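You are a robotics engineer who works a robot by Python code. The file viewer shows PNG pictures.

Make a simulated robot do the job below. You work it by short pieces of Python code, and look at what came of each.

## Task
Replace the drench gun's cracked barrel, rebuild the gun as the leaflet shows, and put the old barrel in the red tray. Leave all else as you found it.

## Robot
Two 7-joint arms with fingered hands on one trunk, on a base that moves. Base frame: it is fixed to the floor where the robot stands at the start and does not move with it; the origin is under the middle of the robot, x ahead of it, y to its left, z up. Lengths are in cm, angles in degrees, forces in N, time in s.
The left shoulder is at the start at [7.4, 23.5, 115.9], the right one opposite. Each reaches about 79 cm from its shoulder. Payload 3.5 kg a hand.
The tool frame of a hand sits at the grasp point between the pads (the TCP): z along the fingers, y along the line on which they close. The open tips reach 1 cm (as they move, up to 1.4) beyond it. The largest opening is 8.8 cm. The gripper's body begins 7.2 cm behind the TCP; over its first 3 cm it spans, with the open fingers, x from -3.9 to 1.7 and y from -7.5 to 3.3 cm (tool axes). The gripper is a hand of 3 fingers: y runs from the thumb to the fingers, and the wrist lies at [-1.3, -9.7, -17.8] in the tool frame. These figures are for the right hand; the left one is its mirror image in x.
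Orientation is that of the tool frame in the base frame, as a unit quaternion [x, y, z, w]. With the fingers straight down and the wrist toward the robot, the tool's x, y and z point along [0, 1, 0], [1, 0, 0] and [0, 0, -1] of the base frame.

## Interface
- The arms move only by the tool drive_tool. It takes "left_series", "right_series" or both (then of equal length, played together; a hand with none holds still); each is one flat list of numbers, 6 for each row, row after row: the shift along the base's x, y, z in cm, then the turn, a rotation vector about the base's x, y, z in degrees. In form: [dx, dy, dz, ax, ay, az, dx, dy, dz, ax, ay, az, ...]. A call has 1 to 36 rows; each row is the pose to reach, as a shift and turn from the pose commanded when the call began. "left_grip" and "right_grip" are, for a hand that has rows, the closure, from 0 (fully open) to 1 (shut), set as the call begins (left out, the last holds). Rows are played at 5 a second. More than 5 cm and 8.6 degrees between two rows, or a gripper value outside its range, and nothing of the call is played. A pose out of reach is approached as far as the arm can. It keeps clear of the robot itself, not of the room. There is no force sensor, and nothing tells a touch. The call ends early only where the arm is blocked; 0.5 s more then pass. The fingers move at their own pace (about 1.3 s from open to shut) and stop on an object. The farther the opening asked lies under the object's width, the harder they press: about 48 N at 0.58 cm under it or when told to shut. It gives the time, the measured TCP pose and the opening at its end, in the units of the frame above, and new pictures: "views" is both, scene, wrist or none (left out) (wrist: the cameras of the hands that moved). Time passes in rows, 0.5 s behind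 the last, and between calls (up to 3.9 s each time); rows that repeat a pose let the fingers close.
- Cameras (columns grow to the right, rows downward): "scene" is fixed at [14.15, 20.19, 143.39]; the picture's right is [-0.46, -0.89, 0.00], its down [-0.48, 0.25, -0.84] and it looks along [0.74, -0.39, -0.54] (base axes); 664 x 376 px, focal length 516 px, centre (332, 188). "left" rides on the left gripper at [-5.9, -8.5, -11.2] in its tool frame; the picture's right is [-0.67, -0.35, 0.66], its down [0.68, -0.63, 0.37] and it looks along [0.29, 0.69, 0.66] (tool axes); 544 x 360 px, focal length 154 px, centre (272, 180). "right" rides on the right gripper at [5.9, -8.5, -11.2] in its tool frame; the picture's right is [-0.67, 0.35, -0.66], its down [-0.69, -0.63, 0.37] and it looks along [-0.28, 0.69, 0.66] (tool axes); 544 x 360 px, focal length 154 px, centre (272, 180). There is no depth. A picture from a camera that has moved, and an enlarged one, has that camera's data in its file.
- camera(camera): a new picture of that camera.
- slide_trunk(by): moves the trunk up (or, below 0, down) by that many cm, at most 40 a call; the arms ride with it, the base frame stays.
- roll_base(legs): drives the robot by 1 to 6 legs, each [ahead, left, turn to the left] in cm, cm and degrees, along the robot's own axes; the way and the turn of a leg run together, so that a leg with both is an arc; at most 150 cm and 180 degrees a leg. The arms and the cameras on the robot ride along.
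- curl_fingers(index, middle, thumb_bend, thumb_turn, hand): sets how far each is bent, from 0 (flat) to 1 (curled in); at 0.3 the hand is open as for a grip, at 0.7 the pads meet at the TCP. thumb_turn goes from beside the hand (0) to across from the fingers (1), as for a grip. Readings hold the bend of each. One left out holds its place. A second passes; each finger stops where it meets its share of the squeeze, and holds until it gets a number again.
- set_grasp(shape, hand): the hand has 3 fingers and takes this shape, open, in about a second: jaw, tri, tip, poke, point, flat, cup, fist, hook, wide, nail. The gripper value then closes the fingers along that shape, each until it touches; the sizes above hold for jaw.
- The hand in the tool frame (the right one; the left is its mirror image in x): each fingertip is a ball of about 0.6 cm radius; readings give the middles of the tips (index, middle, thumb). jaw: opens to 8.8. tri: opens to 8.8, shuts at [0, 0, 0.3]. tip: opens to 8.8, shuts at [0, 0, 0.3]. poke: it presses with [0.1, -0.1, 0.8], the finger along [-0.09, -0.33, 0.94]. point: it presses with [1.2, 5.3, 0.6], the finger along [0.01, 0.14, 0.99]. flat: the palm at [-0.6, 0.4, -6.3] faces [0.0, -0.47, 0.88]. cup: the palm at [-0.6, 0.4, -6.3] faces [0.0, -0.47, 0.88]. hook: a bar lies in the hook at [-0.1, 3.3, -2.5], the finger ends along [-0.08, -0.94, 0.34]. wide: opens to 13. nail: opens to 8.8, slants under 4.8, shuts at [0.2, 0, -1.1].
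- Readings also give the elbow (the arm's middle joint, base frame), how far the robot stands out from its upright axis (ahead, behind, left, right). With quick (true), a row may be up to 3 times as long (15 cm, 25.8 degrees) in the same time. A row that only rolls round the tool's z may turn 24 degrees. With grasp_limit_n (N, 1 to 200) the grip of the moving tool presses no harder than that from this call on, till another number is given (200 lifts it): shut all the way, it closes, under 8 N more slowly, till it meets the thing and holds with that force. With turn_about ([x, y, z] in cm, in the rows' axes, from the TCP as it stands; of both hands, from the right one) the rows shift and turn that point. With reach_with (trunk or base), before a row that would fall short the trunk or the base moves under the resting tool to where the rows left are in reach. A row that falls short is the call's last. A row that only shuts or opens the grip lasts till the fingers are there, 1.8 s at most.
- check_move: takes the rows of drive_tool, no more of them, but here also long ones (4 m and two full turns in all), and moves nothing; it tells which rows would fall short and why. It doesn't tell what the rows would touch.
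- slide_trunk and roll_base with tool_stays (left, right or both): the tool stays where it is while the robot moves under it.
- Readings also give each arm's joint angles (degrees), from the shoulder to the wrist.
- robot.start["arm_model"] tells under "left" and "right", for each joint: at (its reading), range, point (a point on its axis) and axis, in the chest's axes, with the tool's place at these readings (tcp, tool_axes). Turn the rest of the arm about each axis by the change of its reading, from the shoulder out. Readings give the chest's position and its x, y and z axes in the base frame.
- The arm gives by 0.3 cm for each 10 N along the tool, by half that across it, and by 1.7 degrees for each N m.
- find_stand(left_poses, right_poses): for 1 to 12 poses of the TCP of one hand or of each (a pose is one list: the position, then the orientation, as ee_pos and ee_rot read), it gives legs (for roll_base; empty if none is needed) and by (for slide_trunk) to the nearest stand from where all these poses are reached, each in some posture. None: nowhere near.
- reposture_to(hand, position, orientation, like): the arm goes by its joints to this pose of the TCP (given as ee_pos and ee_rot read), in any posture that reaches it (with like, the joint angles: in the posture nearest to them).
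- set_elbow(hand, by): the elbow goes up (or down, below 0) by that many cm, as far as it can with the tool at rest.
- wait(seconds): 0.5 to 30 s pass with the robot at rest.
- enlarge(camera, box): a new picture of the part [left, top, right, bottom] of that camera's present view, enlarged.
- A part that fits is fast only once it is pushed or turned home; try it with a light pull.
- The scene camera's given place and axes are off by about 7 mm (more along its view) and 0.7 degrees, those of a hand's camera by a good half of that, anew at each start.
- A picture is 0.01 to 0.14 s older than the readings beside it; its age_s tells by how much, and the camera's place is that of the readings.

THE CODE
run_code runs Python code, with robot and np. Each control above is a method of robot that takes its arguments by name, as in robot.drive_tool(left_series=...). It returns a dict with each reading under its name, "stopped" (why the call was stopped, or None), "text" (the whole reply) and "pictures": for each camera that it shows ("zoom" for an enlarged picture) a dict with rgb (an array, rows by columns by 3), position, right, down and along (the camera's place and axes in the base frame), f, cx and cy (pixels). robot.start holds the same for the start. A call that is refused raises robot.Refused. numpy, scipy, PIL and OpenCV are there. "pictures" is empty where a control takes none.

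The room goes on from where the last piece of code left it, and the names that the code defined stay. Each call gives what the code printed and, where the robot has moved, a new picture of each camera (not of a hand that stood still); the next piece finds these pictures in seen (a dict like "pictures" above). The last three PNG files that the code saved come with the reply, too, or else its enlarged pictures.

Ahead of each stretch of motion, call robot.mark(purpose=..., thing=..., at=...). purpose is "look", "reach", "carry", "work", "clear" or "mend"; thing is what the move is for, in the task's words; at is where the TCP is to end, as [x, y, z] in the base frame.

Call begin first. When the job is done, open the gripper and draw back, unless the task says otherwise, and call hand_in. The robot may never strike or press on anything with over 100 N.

Request:
begin()

```text
The code runs in /workdir/runs/start0.
time_s: 0.0
left_ee_pos: [51.01, 20.64, 112.07]
left_ee_rot: [0.707, 0.707, -0.001, -0.001]
left_gripper_width: 8.78
left_shape: jaw
left_bend: [0.3, 0.3, 0.3, 0.97]
left_fingertips: [[-0.55, 4.89, 0.22], [0.95, 5.04, 0.28], [-0.02, -5.09, 0.06]]
left_joint angles: [86.6, 71.9, -47.6, 115.0, 109.0, -110.1, 96.5]
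left_elbow: [27.52, 45.82, 120.52]
right_ee_pos: [46.81, -19.4, 113.48]
right_ee_rot: [0.707, 0.707, -0.001, 0.0]
right_gripper_width: 8.75
right_shape: jaw
right_bend: [0.3, 0.3, 0.3, 0.97]
right_fingertips: [[0.47, 4.91, 0.19], [-0.92, 5.05, 0.35], [0.02, -5.03, 0.05]]
right_joint angles: [98.4, 78.1, -58.2, 123.0, -132.8, 105.7, -144.8]
right_elbow: [25.11, -46.28, 124.98]
trunk travel left (down, up): [-22.5, 23.0]
robot x, y, heading: [-0.08, -0.08, 0.2]
stands out: [57.4, 23.0, 52.4, 52.4]
chest position: [1.62, -0.04, 114.81]
chest axes: [[0.9897, 0.0, -0.1429], [0.0, 1.0, 0.0], [0.1429, 0.0, 0.9897]]
at 0 s; pictures: scene, right, left
```

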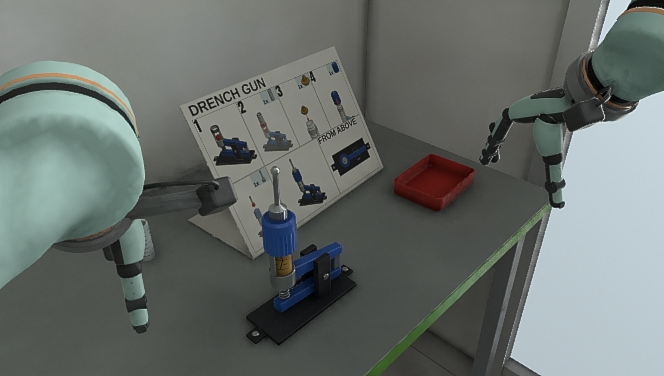

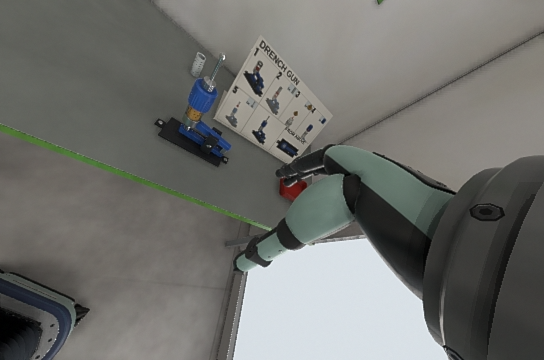

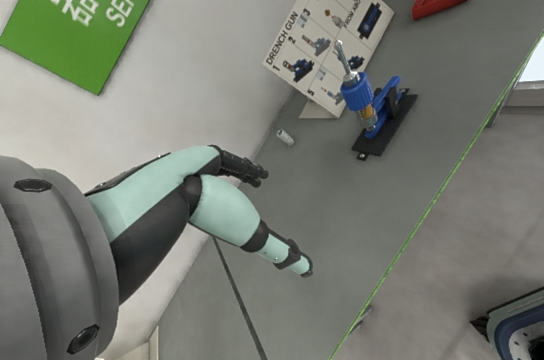

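```python
from PIL import Image
import json
def sv(p,name):
    Image.fromarray(p['rgb']).save(name)
r=robot.enlarge(camera='scene',box=[175,40,395,260]); 
print(r['text']); p=r['pictures']['zoom']; print(p['rgb'].shape); sv(p,'a.png')
r=robot.enlarge(camera='scene',box=[220,155,380,355]); p=r['pictures']['zoom']; sv(p,'b.png')
print({k:v for k,v in robot.start.items() if k!='pictures'})
```

```text
1.71 times; it has an f, cx and cy of its own
(376, 664, 3)
{'stopped': None, 'text': 'time_s: 0.0\nleft_ee_pos: [51.01, 20.64, 112.07]\nleft_ee_rot: [0.707, 0.707, -0.001, -0.001]\nleft_gripper_width: 8.78\nleft_shape: jaw\nleft_bend: [0.3, 0.3, 0.3, 0.97]\nleft_fingertips: [[-0.55, 4.89, 0.22], [0.95, 5.04, 0.28], [-0.02, -5.09, 0.06]]\nleft_joint angles: [86.6, 71.9, -47.6, 115.0, 109.0, -110.1, 96.5]\nleft_elbow: [27.52, 45.82, 120.52]\nright_ee_pos: [46.81, -19.4, 113.48]\nright_ee_rot: [0.707, 0.707, -0.001, 0.0]\nright_gripper_width: 8.75\nright_shape: jaw\nright_bend: [0.3, 0.3, 0.3, 0.97]\nright_fingertips: [[0.47, 4.91, 0.19], [-0.92, 5.05, 0.35], [0.02, -5.03, 0.05]]\nright_joint angles: [98.4, 78.1, -58.2, 123.0, -132.8, 105.7, -144.8]\nright_elbow: [25.11, -46.28, 124.98]\ntrunk travel left (down, up): [-22.5, 23.0]\nrobot x, y, heading: [-0.08, -0.08, 0.2]\nstands out: [57.4, 23.0, 52.4, 52.4]\nchest position: [1.62, -0.04, 114.81]\nchest axes: [[0.9897, 0.0, -0.1429], [0.0, 1.0, 0.0], [0.1429, 0.0, 0.9897]]', 'time_s': 0.0, 'left_ee_pos': [51.01, 20.64, 112.07], 'left_ee_rot': [0.707, 0.707, -0.001, -0.001], 'left_gripper_width': 8.78, 'left_shape': 'jaw', 'left_bend': [0.3, 0.3, 0.3, 0.97], 'left_fingertips': [[-0.55, 4.89, 0.22], [0.95, 5.04, 0.28], [-0.02, -5.09, 0.06]], 'left_joint angles': [86.6, 71.9, -47.6, 115.0, 109.0, -110.1, 96.5], 'left_elbow': [27.52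, 45.82, 120.52], 'right_ee_pos': [46.81, -19.4, 113.48], 'right_ee_rot': [0.707, 0.707, -0.001, 0.0], 'right_gripper_width': 8.75, 'right_shape': 'jaw', 'right_bend': [0.3, 0.3, 0.3, 0.97], 'right_fingertips': [[0.47, 4.91, 0.19], [-0.92, 5.05, 0.35], [0.02, -5.03, 0.05]], 'right_joint angles': [98.4, 78.1, -58.2, 123.0, -132.8, 105.7, -144.8], 'right_elbow': [25.11, -46.28, 124.98], 'trunk travel left (down, up)': [-22.5, 23.0], 'robot x, y, heading': [-0.08, -0.08, 0.2], 'stands out': [57.4, 23.0, 52.4, 52.4], 'chest position': [1.62, -0.04, 114.81], 'chest axes': [[0.9897, 0.0, -0.1429], [0.0, 1.0, 0.0], [0.1429, 0.0, 0.9897]], 'arm_model': {'left': {'at': [86.58, 71.93, -47.56, 114.97, 109.01, -110.08, 96.47], 'range': [[-66.0, 170.0], [-23.0, 147.0], [-147.0, 147.0], [2.0, 144.0], [-164.0, 164.0], [-164.0, 164.0], [-172.0, 172.0]], 'point': [[3.62, 17.3, 0.08], [5.61, 23.48, 1.88], [10.81, 30.62, 3.78], [24.79, 45.56, 9.61], [30.16, 38.92, 13.97], [36.72, 21.94, 20.79], [40.63, 21.94, 16.93]], 'axis': [[0.0009, -0.9553, -0.2955], [0.0566, -0.295, 0.9538], [-0.5755, -0.7903, -0.2103], [0.5088, -0.1447, -0.8487], [-0.3375, 0.8733, -0.3512], [-0.9607, 0.0968, -0.2601], [-0.711, -0.0003, 0.7032]], 'slides': [False, False, False, False, False, False, False], 'tcp': [48.88, 20.67, 4.6], 'tool_axes': [[-0.0008, 1.0, -0.0004], [0.9895, 0.0008, 0.1447], [0.1447, -0.0003, -0.9895]]}, 'right': {'at': [98.37, 78.13, -58.21, 122.97, -132.77, 105.65, -144.83], 'range': [[-66.0, 170.0], [-23.0, 147.0], [-147.0, 147.0], [2.0, 144.0], [-164.0, 164.0], [-164.0, 164.0], [-172.0, 172.0]], 'point': [[3.62, -17.3, 0.08], [5.59, -23.37, 2.27], [9.92, -30.72, 5.22], [21.92, -46.21, 13.52], [26.77, -38.76, 17.13], [32.41, -20.68, 21.52], [36.32, -20.68, 17.65]], 'axis': [[-0.0009, -0.9553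, 0.2955], [0.1485, -0.2924, -0.9447], [0.4795, -0.8142, 0.3274], [-0.5819, -0.0158, 0.8131], [0.2901, 0.93, 0.2257], [0.0043, 0.7079, -0.7064], [0.7108, 0.0004, -0.7034]], 'slides': [False, False, False, False, False, False, False], 'tcp': [44.56, -19.41, 5.32], 'tool_axes': [[-0.0005, 1.0, 0.0], [0.9895, 0.0005, 0.1444], [0.1444, 0.0001, -0.9895]]}}}
at 0 s; pictures: a.png, b.png
```

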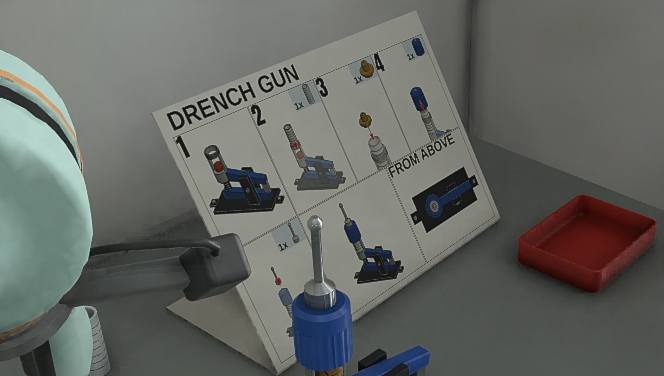

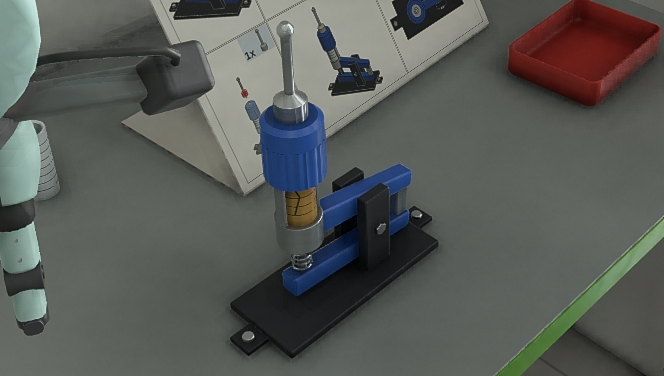

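```python
def zoom(cam,box,name=None):
    r=robot.enlarge(camera=cam,box=box); p=r['pictures']['zoom']
    if name: sv(p,name)
    return p
zoom('scene',[190,95,300,175],'a.png');zoom('scene',[275,55,375,145],'b.png');zoom('scene',[230,160,340,245],'c.png')
```

```text
at 0 s; pictures: a.png, b.png, c.png
```

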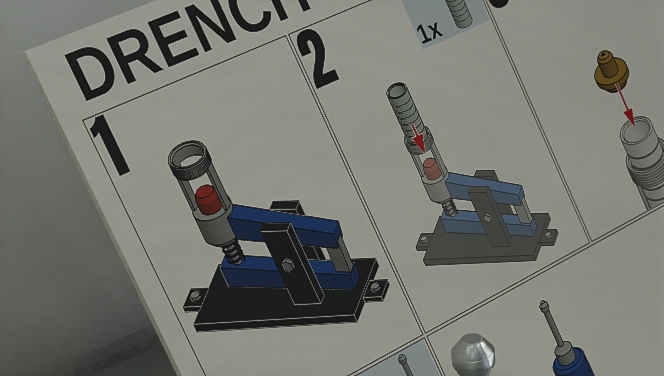

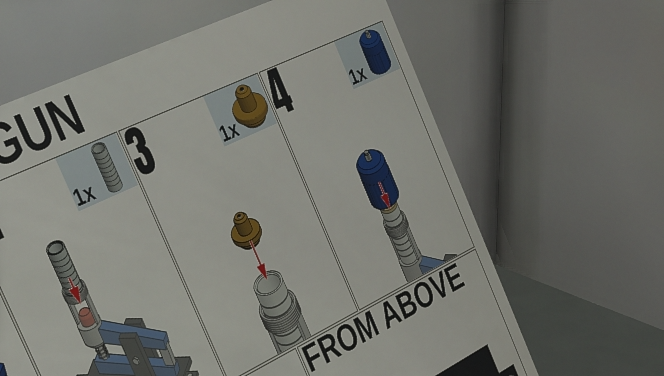

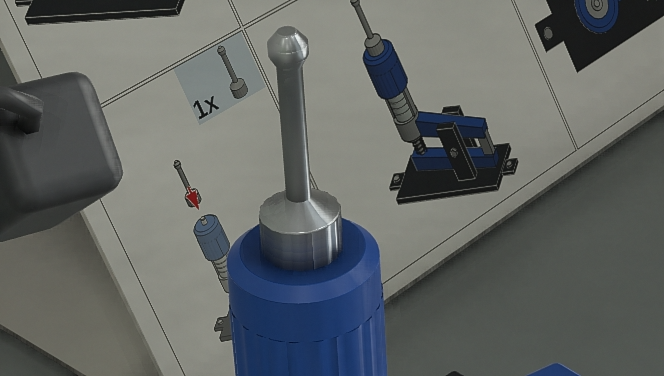

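```python
zoom('scene',[250,215,330,315],'a.png');zoom('scene',[310,115,390,195],'b.png');zoom('scene',[110,200,190,290],'c.png')
```

```text
at 0 s; pictures: a.png, b.png, c.png
```

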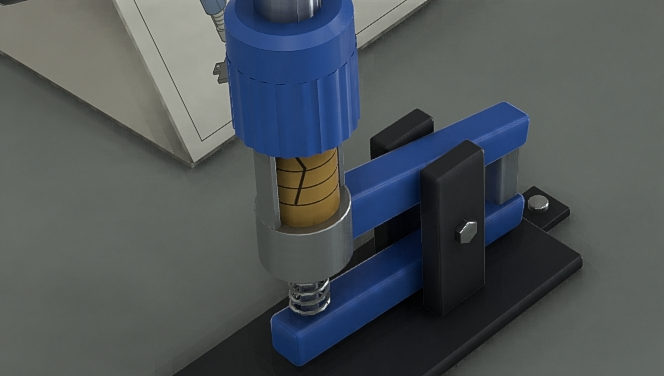

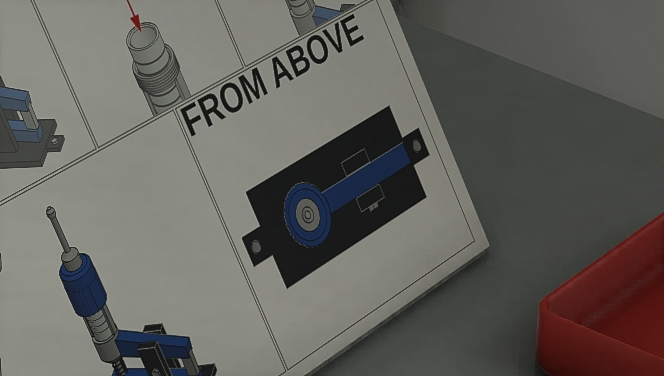

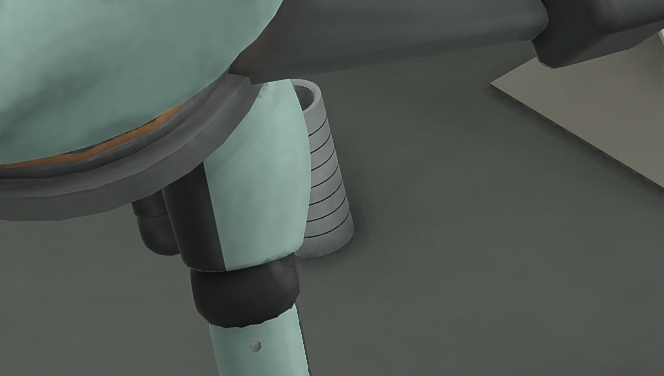

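```python
zoom('right',[145,35,265,175],'a.png');zoom('left',[260,20,420,170],'b.png');zoom('right',[210,30,340,170],'c.png')
```

```text
at 0 s; pictures: a.png, b.png, c.png
```

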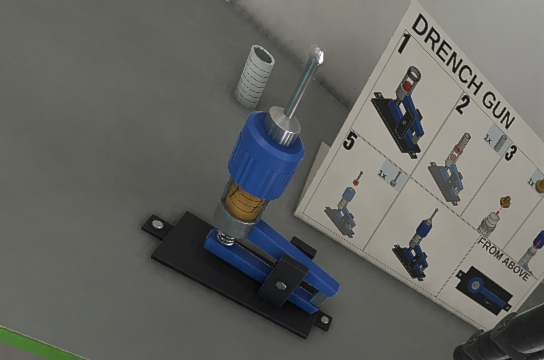

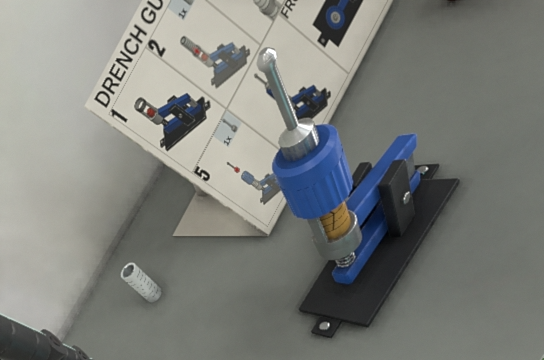

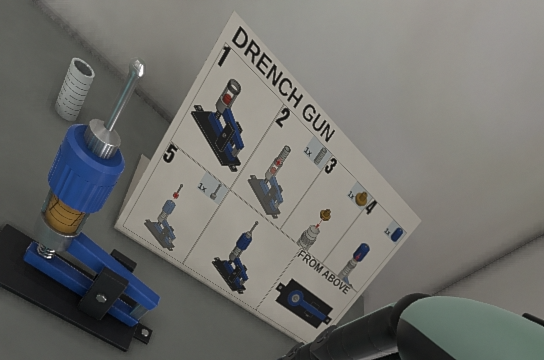

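```python
Z={}
Z['s1']=zoom('scene',[245,160,311,226],'a.png')
Z['r1']=zoom('right',[170,48,240,128],'b.png')
Z['l1']=zoom('left',[320,35,390,130],'c.png')
for k,p in Z.items(): print(k,{a:(np.round(b,4).tolist() if a!='rgb' else b.shape) for a,b in p.items()})
for k,p in robot.start['pictures'].items(): print(k,{a:(np.round(b,4).tolist() if a!='rgb' else b.shape) for a,b in p.items()})
```

```text
s1 {'position': [14.15, 20.19, 143.39], 'right': [-0.4644, -0.8856, 0.0], 'down': [-0.4815, 0.2525, -0.8393], 'along': [0.7433, -0.3898, -0.5436], 'f': 2942.6, 'cx': 639.6, 'cy': 159.5, 'age_s': 0.136, 'rgb': (376, 664, 3)}
r1 {'position': [38.16, -13.53, 124.69], 'right': [0.3499, -0.6701, 0.6547], 'down': [-0.6297, -0.6855, -0.3653], 'along': [0.6936, -0.2844, -0.6619], 'f': 694.2, 'cx': 573.5, 'cy': 594.0, 'age_s': 0.135, 'rgb': (360, 544, 3)}
l1 {'position': [42.56, 14.77, 123.12], 'right': [-0.3477, -0.6712, -0.6548], 'down': [-0.6314, 0.6838, -0.3656], 'along': [0.6932, 0.2863, -0.6615], 'f': 584.6, 'cx': -42.5, 'cy': 549.5, 'age_s': 0.136, 'rgb': (360, 544, 3)}
scene {'position': [14.15, 20.19, 143.39], 'right': [-0.4644, -0.8856, 0.0], 'down': [-0.4815, 0.2525, -0.8393], 'along': [0.7433, -0.3898, -0.5436], 'f': 516.5, 'cx': 332.0, 'cy': 188.0, 'age_s': 0.136, 'rgb': (376, 664, 3)}
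right {'position': [38.16, -13.53, 124.69], 'right': [0.3499, -0.6701, 0.6547], 'down': [-0.6297, -0.6855, -0.3653], 'along': [0.6936, -0.2844, -0.6619], 'f': 154.3, 'cx': 272.0, 'cy': 180.0, 'age_s': 0.135, 'rgb': (360, 544, 3)}
left {'position': [42.56, 14.77, 123.12], 'right': [-0.3477, -0.6712, -0.6548], 'down': [-0.6314, 0.6838, -0.3656], 'along': [0.6932, 0.2863, -0.6615], 'f': 154.3, 'cx': 272.0, 'cy': 180.0, 'age_s': 0.136, 'rgb': (360, 544, 3)}
at 0 s; pictures: a.png, b.png, c.png
```

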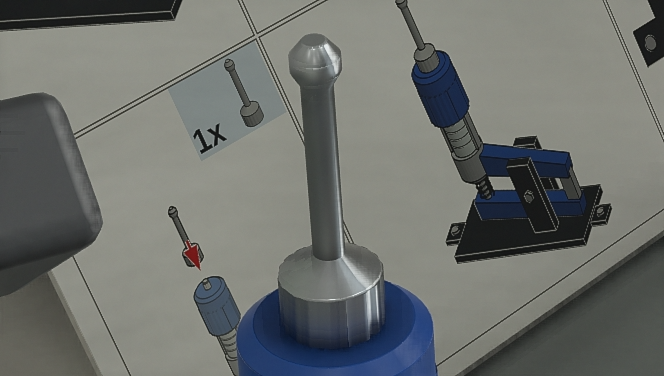

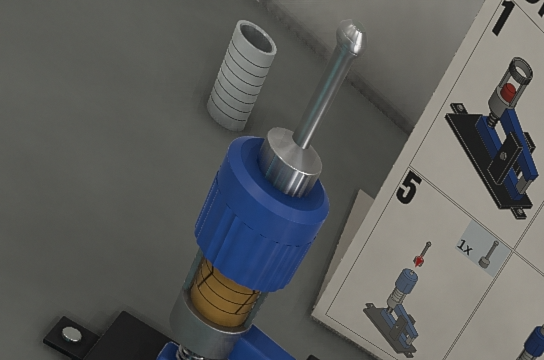

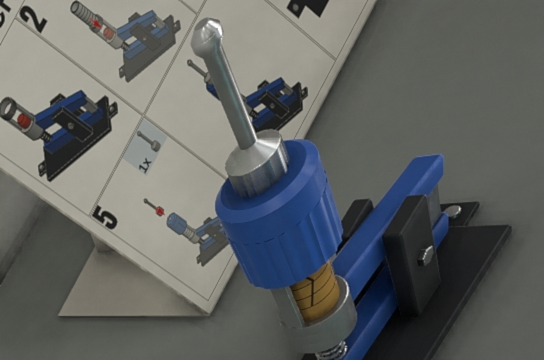

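```python
Z['s2']=zoom('scene',[240,255,365,350],'a.png')
Z['r2']=zoom('right',[150,110,240,170],'b.png')
Z['l2']=zoom('left',[340,75,425,165],'c.png')
def ray(p,u,v):
    d=np.array(p['along'])+np.array(p['right'])*(u-p['cx'])/p['f']+np.array(p['down'])*(v-p['cy'])/p['f']
    return np.array(p['position'],float),d/np.linalg.norm(d)
def tri(*obs):
    A=np.zeros((3,3));b=np.zeros(3);rs=[]
    for p,u,v in obs:
        o,d=ray(p,u,v);M=np.eye(3)-np.outer(d,d);A+=M;b+=M@o;rs.append((o,M))
    x=np.linalg.solve(A,b)
    return np.round(x,2),[round(float(np.linalg.norm(M@(x-o))),2) for o,M in rs]
def proj(p,X):
    d=np.array(X,float)-np.array(p['position']);z=d@np.array(p['along'])
    return np.array([p['cx']+p['f']*(d@np.array(p['right']))/z,p['cy']+p['f']*(d@np.array(p['down']))/z]).T
def onz(p,u,v,z):
    o,d=ray(p,u,v);return o+d*(z-o[2])/d[2]
print(tri((Z['s1'],315,61),(Z['r1'],351,40),(Z['l1'],207,38)))
print(tri((Z['r1'],351,40),(Z['l1'],207,38)))
```

```text
(array([6.9170e+01, 4.0000e-02, 1.0818e+02]), [0.33, 0.1, 0.25])
(array([ 69.3 ,   0.19, 108.  ]), [0.02, 0.02])
at 0 s; pictures: a.png, b.png, c.png
```

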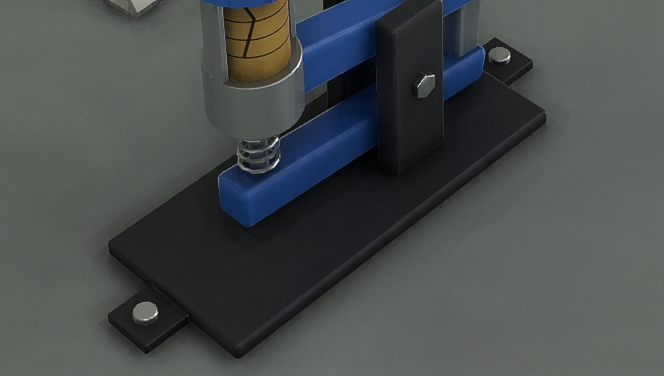

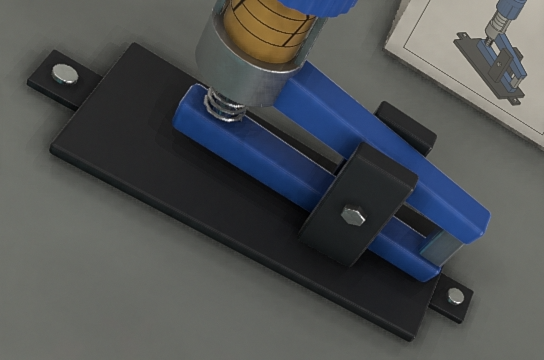

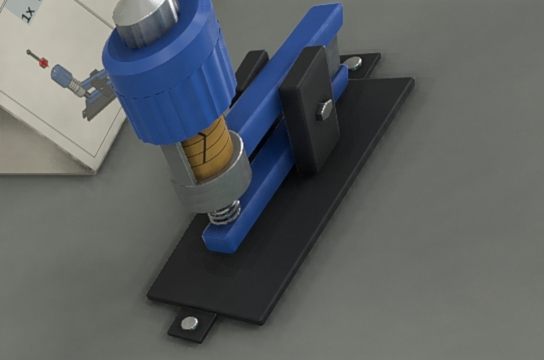

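```python
pts={'ball':[('s1',315,61),('r1',351,40),('l1',207,38)],
'boltL':[('s2',145,311),('r2',65,72),('l2',189,322)],
'boltR':[('s2',499,54),('r2',456,295),('l2',354,62)],
'hex':[('s2',426,85),('r2',352,216),('l2',327,108)],
'cFL':[('s2',238,347),('r2',51,146),('l2',261,320)],
'cFR':[('s2',545,113),('r2',415,335),('l2',414,79)],
'cBL':[('s2',109,243),('r2',133,43),('l2',148,294)]}
for k,v in pts.items():
    print(k,tri(*[(Z[a],u,w) for a,u,w in v]),tri(*[(Z[a],u,w) for a,u,w in v[1:]]))
Z['r3']=zoom('right',[170,40,230,100],'a.png')
Z['l3']=zoom('left',[255,110,315,160],'b.png')
Z['s3']=zoom('scene',[385,140,490,220],'c.png')
```

```text
ball (array([6.9170e+01, 4.0000e-02, 1.0818e+02]), [0.33, 0.1, 0.25]) (array([ 69.3 ,   0.19, 108.  ]), [0.02, 0.02])
boltL (array([66.85,  5.81, 82.57]), [0.2, 0.08, 0.2]) (array([67.04,  5.94, 82.25]), [0.05, 0.05])
boltR (array([ 73.51, -13.11,  82.34]), [0.33, 0.11, 0.26]) (array([ 73.76, -13.04,  82.  ]), [0.05, 0.05])
hex (array([68.96, -7.2 , 86.77]), [0.31, 0.14, 0.27]) (array([69.18, -7.1 , 86.46]), [0.1, 0.1])
cFL (array([63.66,  3.32, 82.45]), [0.21, 0.15, 0.22]) (array([63.83,  3.44, 82.11]), [0.11, 0.11])
cFR (array([ 69.61, -13.15,  82.12]), [0.37, 0.1, 0.28]) (array([ 69.85, -13.05,  81.81]), [0.01, 0.01])
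cBL (array([70.77,  5.83, 82.52]), [0.19, 0.09, 0.19]) (array([70.97,  5.96, 82.18]), [0.05, 0.05])
at 0 s; pictures: a.png, b.png, c.png
```

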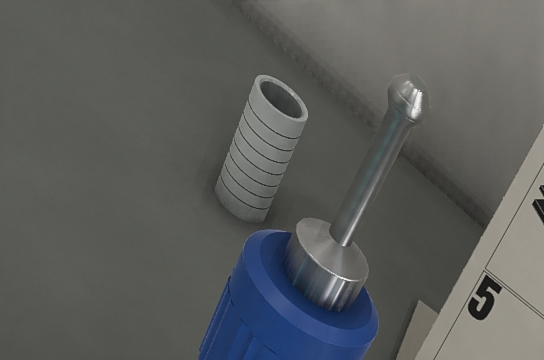

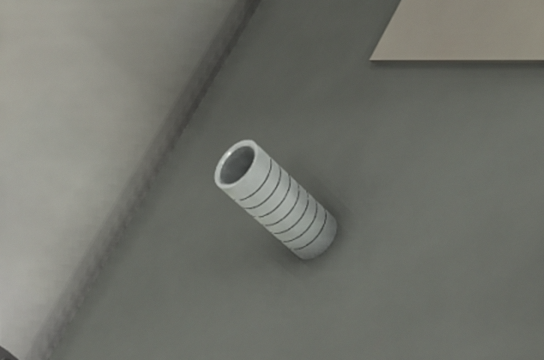

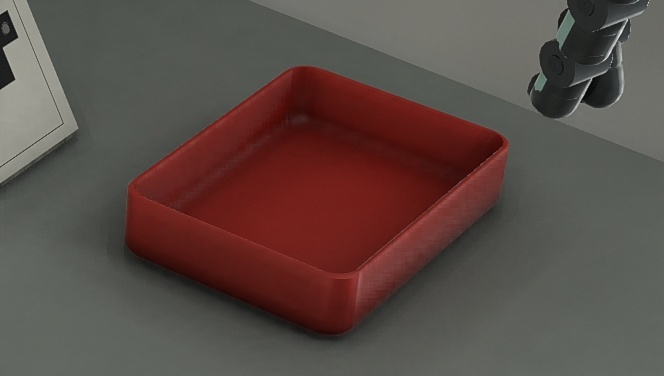

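```python
zoom('scene',[292,95,330,145],'a.png');zoom('scene',[320,60,360,130],'b.png');zoom('scene',[200,118,260,168],'c.png')
print(tri((Z['r3'],281,98),(Z['l3'],236,164)))
```

```text
(array([94.08, 17.27, 88.61]), [0.09, 0.09])
at 0 s; pictures: a.png, b.png, c.png
```

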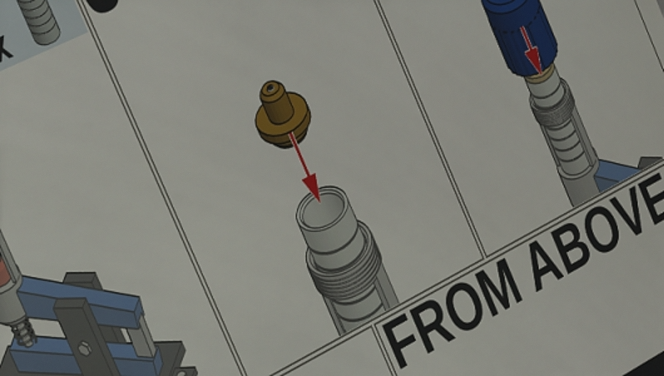

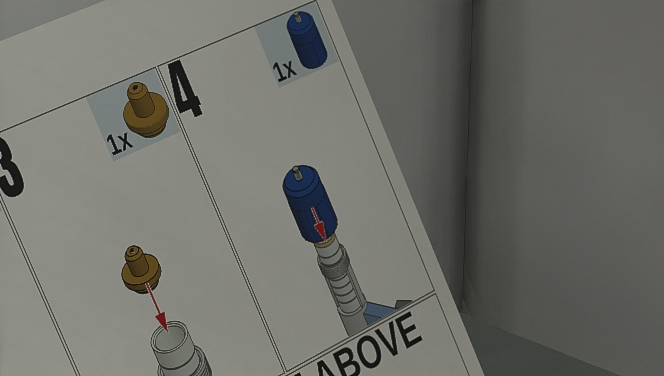

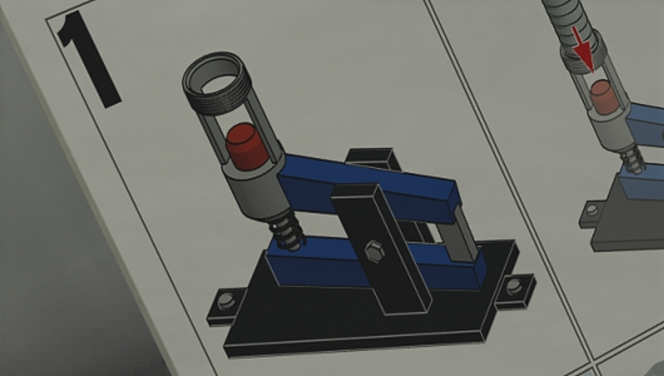

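```python
from scipy.optimize import least_squares
from scipy.spatial.transform import Rotation as R
np.set_printoptions(suppress=True,precision=2,linewidth=160)
pts['nb']=[('r3',281,98),('l3',236,164)]
def adj(p,e):
    q=dict(p);Rm=R.from_rotvec(np.radians(e[3:6])).as_matrix()
    q['position']=np.array(p['position'])+e[:3]
    for k in('right','down','along'): q[k]=Rm@np.array(p[k])
    return q
names=list(pts)
X0=np.array([tri(*[(Z[a],u,w) for a,u,w in pts[k]])[0] for k in names])
def res(x):
    E={'s':x[:6],'r':x[6:12],'l':x[12:18]};X=x[18:].reshape(-1,3);out=[]
    for i,k in enumerate(names):
        for a,u,w in pts[k]: out+=list((proj(adj(Z[a],E[a[0]]),X[i])-[u,w])/1.5)
    out+=list(x[:3]/0.45)+list(x[3:6]/0.42)+list(x[6:9]/0.25)+list(x[9:12]/0.25)+list(x[12:15]/0.25)+list(x[15:18]/0.25)
    P=dict(zip(names,X))
    out+=[(P['boltL'][2]-P['boltR'][2])/0.03,(P['cFL'][2]-P['cFR'][2])/0.05,(P['cFL'][2]-P['cBL'][2])/0.05]
    return np.array(out)
s=least_squares(res,np.r_[np.zeros(18),X0.ravel()])
print(s.cost,s.x[:18].reshape(3,6))
for k,x in zip(names,s.x[18:].reshape(-1,3)): print(k,x)
E0={'s':s.x[:6],'r':s.x[6:12],'l':s.x[12:18]}
S=adj(robot.start['pictures']['scene'],E0['s'])
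for nm,(u,v) in {'edge1':(372,372),'edge2':(548,205),'leafL':(253,258),'leafR':(383,168),'leafB':(188,222),'wall1':(365,118),'wall2':(540,183)}.items(): print(nm,onz(S,u,v,81.4))
S3=adj(Z['s3'],E0['s'])
for z in(84,84.5,85):
  print(z,[onz(S3,u,v,z) for u,v in[(128,184),(300,64),(512,138),(345,279)]])
print(onz(S3,340,337,81.4),onz(S3,125,250,81.4))
```

```text
4.197278850336884 [[-0.08  0.01 -0.32 -0.   -0.03  0.31]
 [ 0.19 -0.07 -0.03 -0.09  0.08 -0.08]
 [-0.16  0.07  0.13 -0.02 -0.05 -0.13]]
ball [ 69.44   0.02 107.97]
boltL [67.23  5.84 81.96]
boltR [ 73.8  -13.21  81.96]
hex [69.23 -7.28 86.37]
cFL [63.99  3.32 81.86]
cFR [ 69.79 -13.22  81.84]
cBL [71.23  5.86 81.86]
nb [94.6  17.24 88.28]
edge1 [53.49 -6.56 81.4 ]
edge2 [ 72.15 -60.7   81.4 ]
leafL [84.54 -0.08 81.4 ]
leafR [100.91 -38.14  81.4 ]
leafB [100.87   7.66  81.4 ]
wall1 [126.35 -48.21  81.4 ]
wall2 [ 79.22 -65.75  81.4 ]
84 [array([ 92.13, -35.29,  84.  ]), array([ 97.72, -49.14,  84.  ]), array([ 87.23, -53.73,  84.  ]), array([ 81.26, -39.36,  84.  ])]
84.5 [array([ 91.47, -34.82,  84.5 ]), array([ 97.01, -48.55,  84.5 ]), array([ 86.61, -53.1 ,  84.5 ]), array([ 80.69, -38.86,  84.5 ])]
85 [array([ 90.81, -34.35,  85.  ]), array([ 96.3 , -47.96,  85.  ]), array([ 85.99, -52.48,  85.  ]), array([ 80.12, -38.35,  85.  ])]
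[ 80.67 -39.01  81.4 ] [ 90.79 -34.45  81.4 ]
at 0 s; pictures: none, as the robot has not moved
```

```python
import cv2
def rect(p,ax,z0,z1,half=4,sc=40,name=None,grid=True):
    o=np.array(p['position']);h=np.array([ax[0]-o[0],ax[1]-o[1],0]);h/=np.linalg.norm(h);e=np.array([h[1],-h[0],0])
    W=int(2*half*sc);H=int((z1-z0)*sc)
    uu,vv=np.meshgrid(np.arange(W),np.arange(H))
    X=np.array([ax[0],ax[1],0])+((uu/sc-half)[...,None])*e+(z1-vv/sc)[...,None]*np.array([0,0,1.])
    q=proj(p,X.reshape(-1,3)).reshape(H,W,2).astype(np.float32)
    im=cv2.remap(p['rgb'],q[...,0],q[...,1],cv2.INTER_CUBIC)
    if grid:
        for z in range(int(np.ceil(z0)),int(z1)+1):
            y=int((z1-z)*sc);cv2.line(im,(0,y),(14,y),(255,255,0),1);cv2.line(im,(W-14,y),(W,y),(255,255,0),1);cv2.putText(im,str(z),(16,y+4),0,0.4,(255,255,0),1)
        for x in range(-int(half),int(half)+1):
            xx=int((x+half)*sc);cv2.line(im,(xx,0),(xx,12),(255,255,0),1);cv2.line(im,(xx,H-12),(xx,H),(255,255,0),1)
        for y in range(0,H,10): im[y,int(half*sc)]=(255,0,0)
    if name: Image.fromarray(im).save(name)
    return im
AX=np.array([69.44,0.02])
Z['s4']=zoom('scene',[240,160,320,245]);Z['s5']=zoom('scene',[240,225,320,310])
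Z['r4']=zoom('right',[170,48,240,140])
a=rect(adj(Z['s4'],E0['s']),AX,94,110,sc=50);b=rect(adj(Z['r1'],E0['r']),AX,94,110,sc=50);c=rect(adj(Z['l1'],E0['l']),AX,94,110,sc=50)
Image.fromarray(np.hstack([a,b,c])).save('a.png')
a=rect(adj(Z['s5'],E0['s']),AX,82,98,sc=50);b=rect(adj(Z['r4'],E0['r']),AX,82,98,sc=50);c=rect(adj(Z['l1'],E0['l']),AX,82,98,sc=50)
Image.fromarray(np.hstack([a,b,c])).save('b.png')
NB=np.array([94.6,17.24])
a=rect(adj(Z['r3'],E0['r']),NB,79,91,sc=50);b=rect(adj(Z['l3'],E0['l']),NB,79,91,sc=50)
Image.fromarray(np.hstack([a,b])).save('c.png')
```

```text
at 0 s; pictures: a.png, b.png, c.png
```

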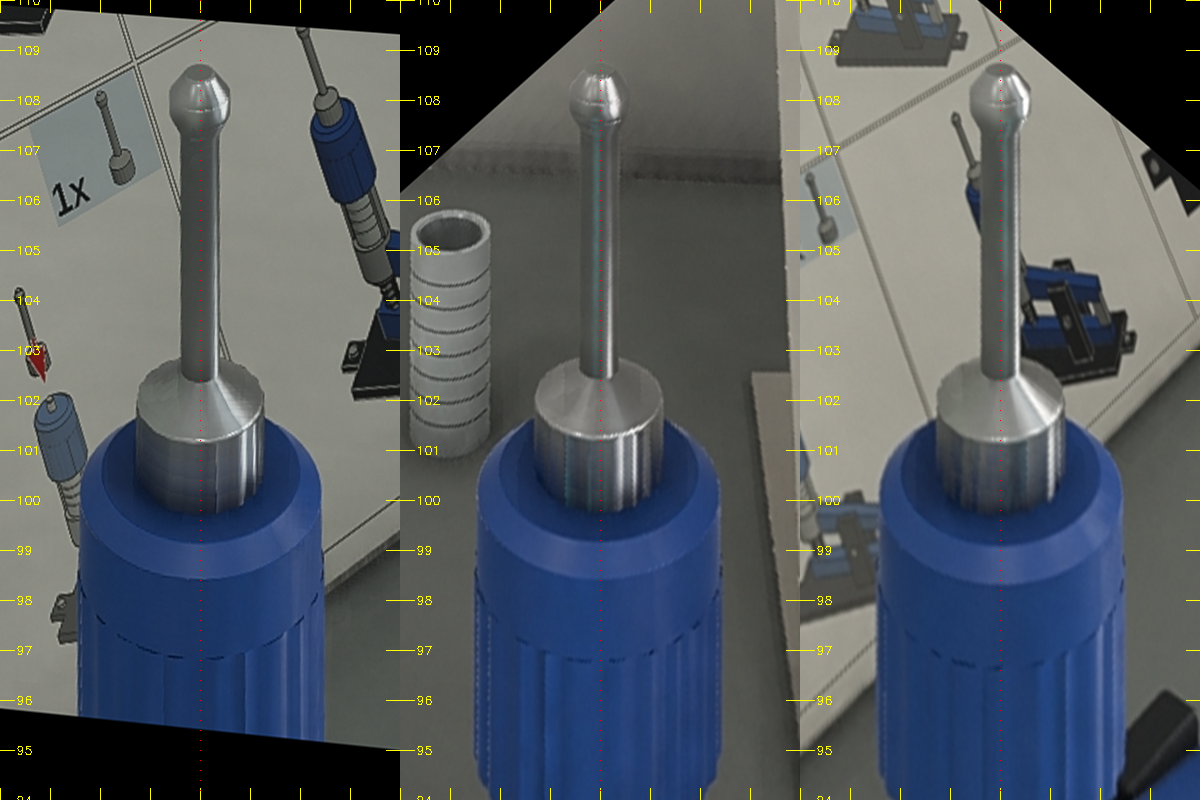

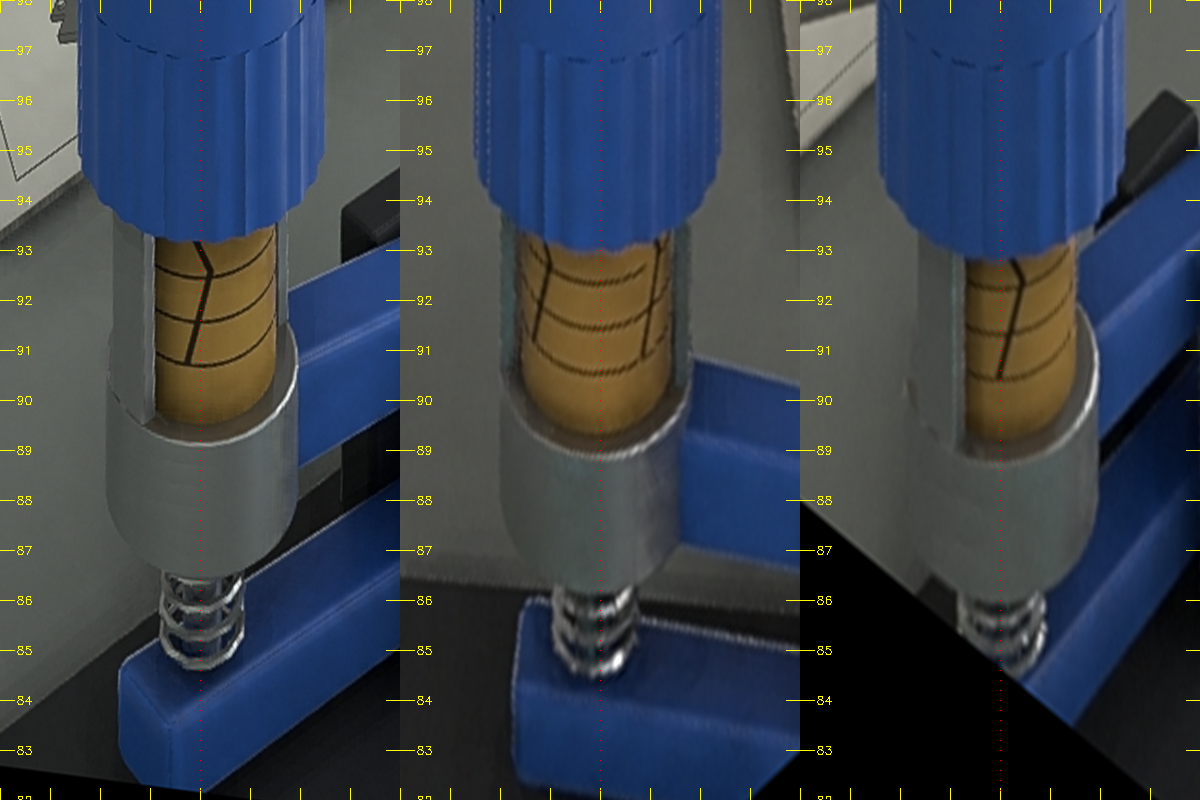

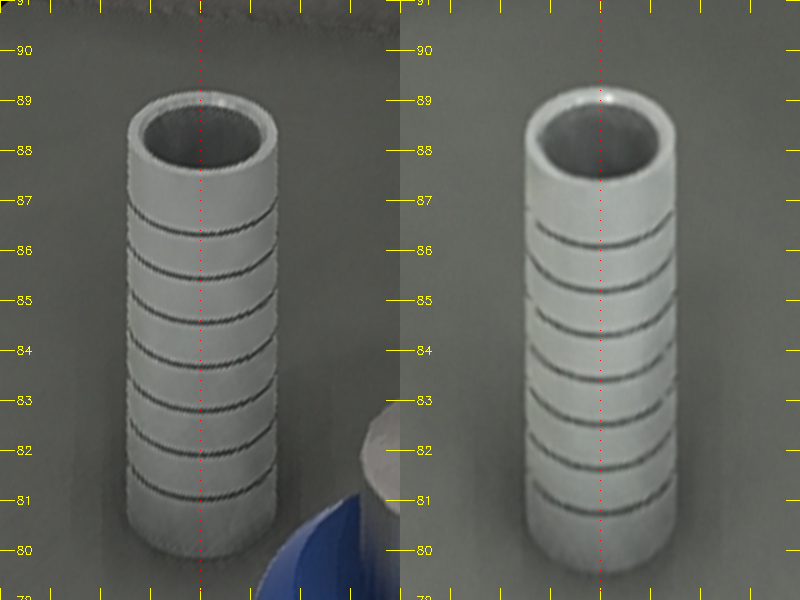

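```python
AM=robot.start['arm_model']
def fk(side,q,full=False):
    m=AM[side];Rm=np.eye(3);t=np.zeros(3);P=[];A=[]
    for i in range(7):
        a=np.array(m['axis'][i]);a=a/np.linalg.norm(a);p=np.array(m['point'][i])
        P.append(Rm@p+t);A.append(Rm@a)
        Ri=R.from_rotvec(a*np.radians(q[i]-m['at'][i])).as_matrix()
        t=t+Rm@(p-Ri@p);Rm=Rm@Ri
    T=np.array(m['tool_axes']).T
    x=Rm@np.array(m['tcp'])+t
    return (x,Rm@T,np.array(P),np.array(A)) if full else (x,Rm@T)
st=robot.start
CP=np.array(st['chest position']);CA=np.array(st['chest axes']).T
print(CP+CA@fk('right',st['right_joint angles'])[0],CP+CA.T@fk('right',st['right_joint angles'])[0],st['right_ee_pos'])
print(CA@fk('right',st['right_joint angles'])[1])
R0=np.array([[0,1,0],[1,0,0],[0,0,-1.]]).T
def Rz(a): return R.from_euler('z',a,degrees=True).as_matrix()
def ori(yaw,tilt=0): return Rz(yaw)@R.from_euler('y',-tilt,degrees=True).as_matrix()@R0
def quat(M): return R.from_matrix(M).as_quat().round(5).tolist()
for sgn in(1,-1):
    rows=[22.6,19.4,-14,0,0,0]
    for k in range(1,12): rows+=[22.6,19.4,-14,0,0,sgn*15*k]
    print(robot.check_move(right_series=rows)['text'])
print(robot.find_stand(right_poses=[[69.4,0,99]+quat(ori(0)),[89,-44,90]+quat(ori(0))],left_poses=[[94.6,17.2,87]+quat(ori(0))])['text'])
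```

```text
[ 46.47 -19.42 113.72] [ 44.94 -19.42 126.45] [46.81, -19.4, 113.48]
[[-0.  1.  0.]
 [ 1.  0.  0.]
 [ 0.  0. -1.]]
right hand would fall short: row 3, 4, 5, 6, 7, 8, 9, 10, 11, 12 (row 3: joint 7 at its end (1 is at the shoulder); short by 0.0 cm and 7.0 degrees; no clear posture reaches the last pose from here; it does with the base 20.0 cm ahead and 0.0 to the left and the trunk moved by -15.0; with reach_with the robot looks for a place from which the rows are in reach)
right fingertips at the last pose, as now bent (base frame): [[64.4, 0.8, 99.4], [64.7, 2.2, 99.3], [74.1, -1.3, 99.5]]
right hand would fall short: row 4, 5, 6, 7, 8, 9, 10, 11, 12 (row 4: the arm is stretched; short by 0.2 cm and 17.0 degrees; no clear posture reaches the last pose from here; it does with the base 20.0 cm ahead and 0.0 to the left and the trunk moved by -15.0; with reach_with the robot looks for a place from which the rows are in reach)
right fingertips at the last pose, as now bent (base frame): [[64.7, -1.8, 99.4], [64.2, -0.4, 99.3], [74.1, 1.3, 99.5]]
legs: [[30.0, 0.0, 0.0]]
by: -10.0
at 0 s; pictures: scene
```

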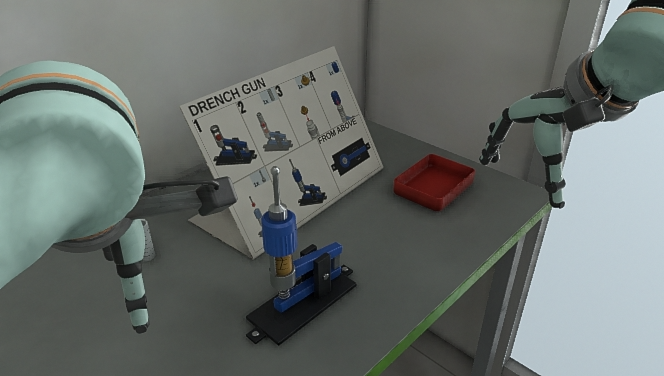

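```python
def ik(side,x,M,q0,cp=CP,ca=CA,it=60,margin=4,w=0.0):
    xt=ca.T@(np.array(x)-cp);Mt=ca.T@M
    rg=np.array(AM[side]['range']);lo=rg[:,0]+margin;hi=rg[:,1]-margin
    q=np.clip(np.array(q0,float),lo,hi)
    for _ in range(it):
        p,Rm,P,A=fk(side,q,True)
        e=np.r_[xt-p,20*R.from_matrix(Mt@Rm.T).as_rotvec()]
        if np.linalg.norm(e)<0.03: return q,True
        J=np.vstack([np.cross(A,p-P).T,20*A.T])
        act=np.ones(7,bool)
        for _2 in range(3):
            Ja=J*act
            dq=np.degrees(Ja.T@np.linalg.solve(Ja@Ja.T+1.0*np.eye(6),e))
            bad=((q<=lo+1e-6)&(dq<0))|((q>=hi-1e-6)&(dq>0))
            if not bad.any(): break
            act&=~bad
        m=np.abs(dq).max()
        if m>15: dq*=15/m
        q=np.clip(q+dq,lo,hi)
    return q,False
def sweep(side,x,q0,y0,cp,ca=CA,tilt=0):
    q,ok=ik(side,x,ori(y0,tilt),q0,cp,ca,it=150)
    if not ok: return None
    out=[]
    for sg in(-1,1):
        qq=q.copy();y=y0
        while abs(y-y0)<300:
            q2,ok=ik(side,x,ori(y+sg*10,tilt),qq,cp,ca,it=20)
            if not ok or np.abs(q2-qq).max()>35: break
            qq=q2;y+=sg*10
        out.append((y,qq.round(0)))
    return q.round(0),out
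import time;t=time.time()
for side in('right','left'):
  q0=st[side+'_joint angles']
  for dx,dy in[(0,0),(10,0),(20,0),(28,0),(20,10),(20,-10)]:
    r=sweep(side,[69.4,0,98],q0,0,CP+[dx,dy,0])
    print(side,dx,dy,r and (r[1][0][0],r[1][1][0],r[0],r[1][0][1],r[1][1][1]))
print(time.time()-t)
```

```text
right 0 0 (-20, 20, array([  96.,   17.,  -68.,   43., -145.,   78., -152.]), array([ 100.,    8.,  -71.,   29., -151.,   87., -139.]), array([ 100.,   22.,  -81.,   45., -116.,   61., -168.]))
right 10 0 (-80, 40, array([  94.,   32.,  -72.,   83., -154.,   94., -134.]), array([ 107.,   -4.,  -86.,   18., -157.,  135., -111.]), array([  96.,   40.,  -79.,   82., -118.,   60., -168.]))
right 20 0 (-300, 50, array([  95.,   37.,  -76.,  108., -159.,  106., -121.]), array([  61.,   23.,  -29.,  102., -160.,  109.,  147.]), array([  85.,   46.,  -67.,  106., -130.,   71., -167.]))
right 28 0 (-300, 70, array([ 100.,   38.,  -80.,  124., -160.,  114., -110.]), array([  58.,   29.,  -35.,  121., -160.,  112.,  161.]), array([ 106.,   54.,  -93.,  119., -106.,   42., -168.]))
right 20 10 (-300, 50, array([  88.,   55.,  -72.,  120., -156.,  100., -125.]), array([  51.,   29.,  -15.,  108., -160.,  119.,  132.]), array([  99.,   66.,  -90.,  114., -109.,   47., -168.]))
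right 20 -10 (-80, 60, array([ 100.,   19.,  -77.,   90., -158.,  107., -121.]), array([ 113.,   -9.,  -88.,   35., -154.,  148., -100.]), array([ 102.,   32.,  -84.,   91., -112.,   54., -168.]))
left 0 0 (-50, 20, array([ 93.,  15., -57.,  43.,  71., -83.,  71.]), array([ 93.,  13., -43.,  24.,  96., -74.,  -7.]), array([ 97.,   7., -59.,  30.,  69., -90.,  91.]))
left 10 0 (-110, 80, array([  87.,   29.,  -62.,   83.,   78., -102.,  101.]), array([  91.,   15.,  -42.,   28.,  132., -112.,  -43.]), array([ 110.,   -3., -105.,   20.,  139., -129.,  167.]))
left 20 0 (-150, 70, array([  89.,   35.,  -68.,  108.,   88., -114.,  126.]), array([  88.,   21.,  -54.,   55.,  158., -132.,  -45.]), array([ 137.,    9., -128.,   78.,  151.,  -92.,  168.]))
left 28 0 (-160, 70, array([  94.,   36.,  -74.,  124.,   96., -121.,  146.]), array([  84.,   27.,  -56.,   81.,  159., -127.,  -41.]), array([ 152.,    5., -132.,   96.,  158.,  -78.,  168.]))
left 20 10 (-150, 60, array([  95.,   18.,  -71.,   90.,   87., -113.,  127.]), array([ 100.,   -3.,  -48.,   18.,  149., -134.,  -56.]), array([ 128.,   -3., -113.,   56.,  146., -109.,  168.]))
left 20 -10 (-140, 80, array([  79.,   52.,  -62.,  120.,   86., -109.,  116.]), array([  80.,   39.,  -52.,   72.,  158., -127.,  -43.]), array([ 140.,   19., -138.,   91.,  150.,  -84.,  168.]))
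0.3842024803161621
at 0 s; pictures: none, as the robot has not moved
```

```python
cur={s:(np.array(st[s+'_ee_pos']),R.from_quat(st[s+'_ee_rot']).as_matrix()) for s in('left','right')}
def rowsfor(side,poses):
    p0,M0=cur[side];out=[]
    for p,M in poses: out+=list(np.array(p)-p0)+list(np.degrees(R.from_matrix(M@M0.T).as_rotvec()))
    return [round(float(v),3) for v in out]
def chk(side,poses):
    r=robot.check_move(**{side+'_series':rowsfor(side,poses)});print(r['text'].split('\n')[0]);return r
for dx in(18,22,26):
    sh=np.array([-dx,0,0]);print('dx',dx)
    g=np.array([69.4,0,98])+sh
    chk('right',[(g+[0,0,14],ori(0))]+[(g,ori(y)) for y in range(0,100,10)])
    chk('right',[(g+[0,0,14],ori(0))]+[(g,ori(-y)) for y in range(0,250,10)])
    chk('left',[(g+[0,0,14],ori(0))]+[(g,ori(y)) for y in range(0,100,10)])
    chk('left',[(g+[0,0,14],ori(0))]+[(g,ori(-y)) for y in range(0,250,10)])
    chk('right',[(sh+[88,-43,100],ori(0)),(sh+[88,-43,87.5],ori(0))])
    chk('left',[(sh+[94.6,17.2,100],ori(0)),(sh+[94.6,17.2,87],ori(0))])
zoom('scene',[325,60,355,105],'a.png');zoom('scene',[243,190,273,230],'b.png')
```

```text
dx 18
every row is in reach
right hand would fall short: row 17, 18, 19, 20, 21, 22, 23, 24, 25, 26 (row 17: the arm would meet the robot's body; short by 0.0 cm and 10.0 degrees; another posture of the arm reaches the last pose; with reach_with the robot looks for a place from which the rows are in reach)
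left hand would fall short: row 10, 11 (row 10: the arm would meet the robot's body; short by 0.0 cm and 6.0 degrees; another posture of the arm reaches the last pose; with reach_with the robot looks for a place from which the rows are in reach)
left hand would fall short: row 21, 22, 23, 24, 25, 26 (row 21: the arm would meet the robot's body; short by 0.0 cm and 96.0 degrees; another posture of the arm reaches the last pose; with reach_with the robot looks for a place from which the rows are in reach)
right hand would fall short: row 1, 2 (row 1: joint 7 at its end (1 is at the shoulder); short by 6.7 cm and 0.0 degrees; another posture of the arm reaches the last pose; with reach_with the robot looks for a place from which the rows are in reach)
left hand would fall short: row 1, 2 (row 1: the arm is stretched; short by 0.4 cm and 0.0 degrees; the last pose is in reach with the trunk moved by -15.0 cm; with reach_with the robot looks for a place from which the rows are in reach)
dx 22
every row is in reach
right hand would fall short: row 21, 22, 23, 24, 25, 26 (row 21: joint 7 at its end (1 is at the shoulder); short by 0.0 cm and 105.0 degrees; another posture of the arm reaches the last pose; with reach_with the robot looks for a place from which the rows are in reach)
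left hand would fall short: row 10, 11 (row 10: the arm would meet the robot's body; short by 0.0 cm and 12.0 degrees; another posture of the arm reaches the last pose; with reach_with the robot looks for a place from which the rows are in reach)
left hand would fall short: row 21, 22, 23, 24, 25, 26 (row 21: the arm would meet the robot's body; short by 0.1 cm and 102.0 degrees; another posture of the arm reaches the last pose; with reach_with the robot looks for a place from which the rows are in reach)
right hand would fall short: row 1, 2 (row 1: joint 7 at its end (1 is at the shoulder); short by 3.4 cm and 0.0 degrees; another posture of the arm reaches the last pose; with reach_with the robot looks for a place from which the rows are in reach)
every row is in reach
dx 26
every row is in reach
every row is in reach
left hand would fall short: row 9, 10, 11 (row 9: the arm would meet the robot's body; short by 0.0 cm and 8.0 degrees; another posture of the arm reaches the last pose; with reach_with the robot looks for a place from which the rows are in reach)
left hand would fall short: row 21, 22, 23, 24, 25, 26 (row 21: the arm would meet the robot's body; short by 0.0 cm and 111.0 degrees; another posture of the arm reaches the last pose; with reach_with the robot looks for a place from which the rows are in reach)
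right hand would fall short: row 1 (row 1: joint 7 at its end (1 is at the shoulder); short by 0.5 cm and 0.0 degrees; another posture of the arm reaches the last pose; with reach_with the robot looks for a place from which the rows are in reach)
every row is in reach
at 0 s; pictures: scene, a.png, b.png
```

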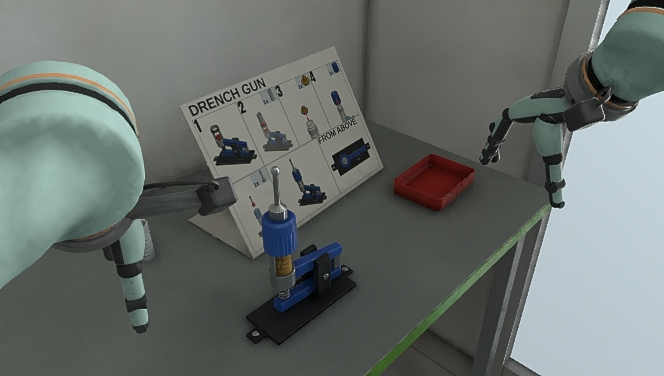

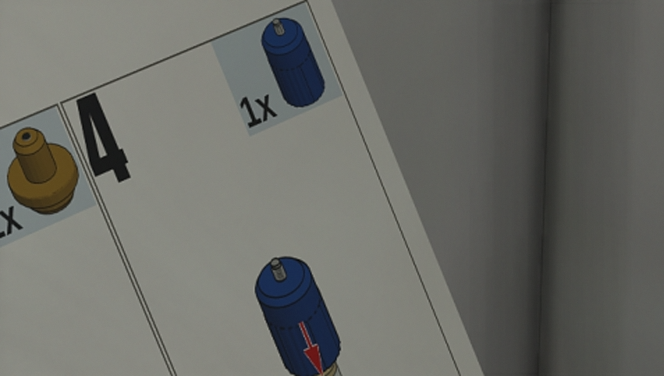

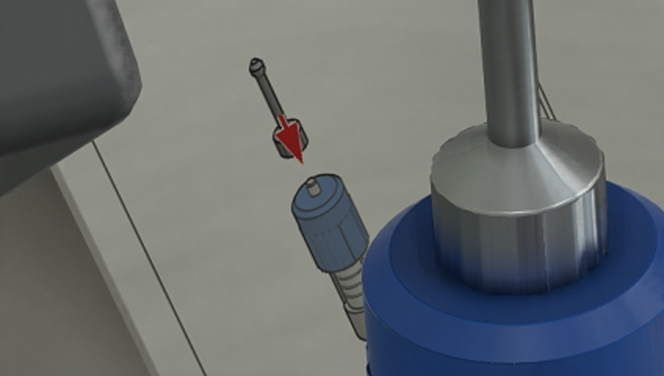

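```python
LOG=[]
def upd(r):
    global last
    last=r
    return r
def show(r,sides=('left','right')):
    for s in sides:
        M=R.from_quat(r[s+'_ee_rot']).as_matrix()
        rv=np.degrees(R.from_matrix(M@R0.T).as_euler('ZYX'))
        print(s,r[s+'_ee_pos'],'ypr',rv.round(1),'w',r[s+'_gripper_width'],'tips',r[s+'_fingertips'],'q',r[s+'_joint angles'])
    print('t',r['time_s'],'stopped',r['stopped'],'chest',r['chest position'],'base',r['robot x, y, heading'])
robot.mark(purpose='reach',thing='drench gun',at=[69.8,-19.4,113.5])
r=upd(robot.roll_base(legs=[[23,0,0]]));show(r);print(r['text'])
print({a:b for a,b in r['pictures']['scene'].items() if a!='rgb'})
```

```text
left [74.75, 20.6, 112.05] ypr [0.  0.2 0.1] w 8.78 tips [[-0.55, 4.89, 0.22], [0.95, 5.04, 0.28], [-0.02, -5.09, 0.06]] q [86.6, 71.9, -47.6, 114.9, 109.0, -110.1, 96.4]
right [70.66, -19.53, 113.19] ypr [-0.2  0.3 -0. ] w 8.76 tips [[0.47, 4.91, 0.19], [-0.92, 5.05, 0.35], [0.02, -5.03, 0.05]] q [98.4, 78.0, -58.3, 122.8, -132.7, 105.7, -144.9]
t 2.3 stopped None chest [25.42, 0.07, 114.74] base [23.64, -0.01, -0.1]
time_s: 2.3
left_ee_pos: [74.75, 20.6, 112.05]
left_ee_rot: [0.707, 0.707, -0.001, -0.002]
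left_gripper_width: 8.78
left_shape: jaw
left_bend: [0.3, 0.3, 0.3, 0.97]
left_fingertips: [[-0.55, 4.89, 0.22], [0.95, 5.04, 0.28], [-0.02, -5.09, 0.06]]
left_joint angles: [86.6, 71.9, -47.6, 114.9, 109.0, -110.1, 96.4]
left_elbow: [51.17, 45.59, 120.73]
right_ee_pos: [70.66, -19.53, 113.19]
right_ee_rot: [0.708, 0.706, -0.002, -0.002]
right_gripper_width: 8.76
right_shape: jaw
right_bend: [0.3, 0.3, 0.3, 0.97]
right_fingertips: [[0.47, 4.91, 0.19], [-0.92, 5.05, 0.35], [0.02, -5.03, 0.05]]
right_joint angles: [98.4, 78.0, -58.3, 122.8, -132.7, 105.7, -144.9]
right_elbow: [49.03, -45.98, 125.22]
trunk travel left (down, up): [-22.5, 23.0]
robot x, y, heading: [23.64, -0.01, -0.1]
stands out: [57.6, 24.6, 52.4, 52.4]
chest position: [25.42, 0.07, 114.74]
chest axes: [[0.9895, -0.0016, -0.1446], [0.0016, 1.0, 0.0], [0.1446, -0.0002, 0.9895]]
{'position': array([ 14.15,  20.19, 143.39]), 'right': array([-0.46, -0.89,  0.  ]), 'down': array([-0.48,  0.25, -0.84]), 'along': array([ 0.74, -0.39, -0.54]), 'f': 516.5, 'cx': 332.0, 'cy': 188.0, 'age_s': 0.131}
at 2 s; pictures: scene, right, left
```

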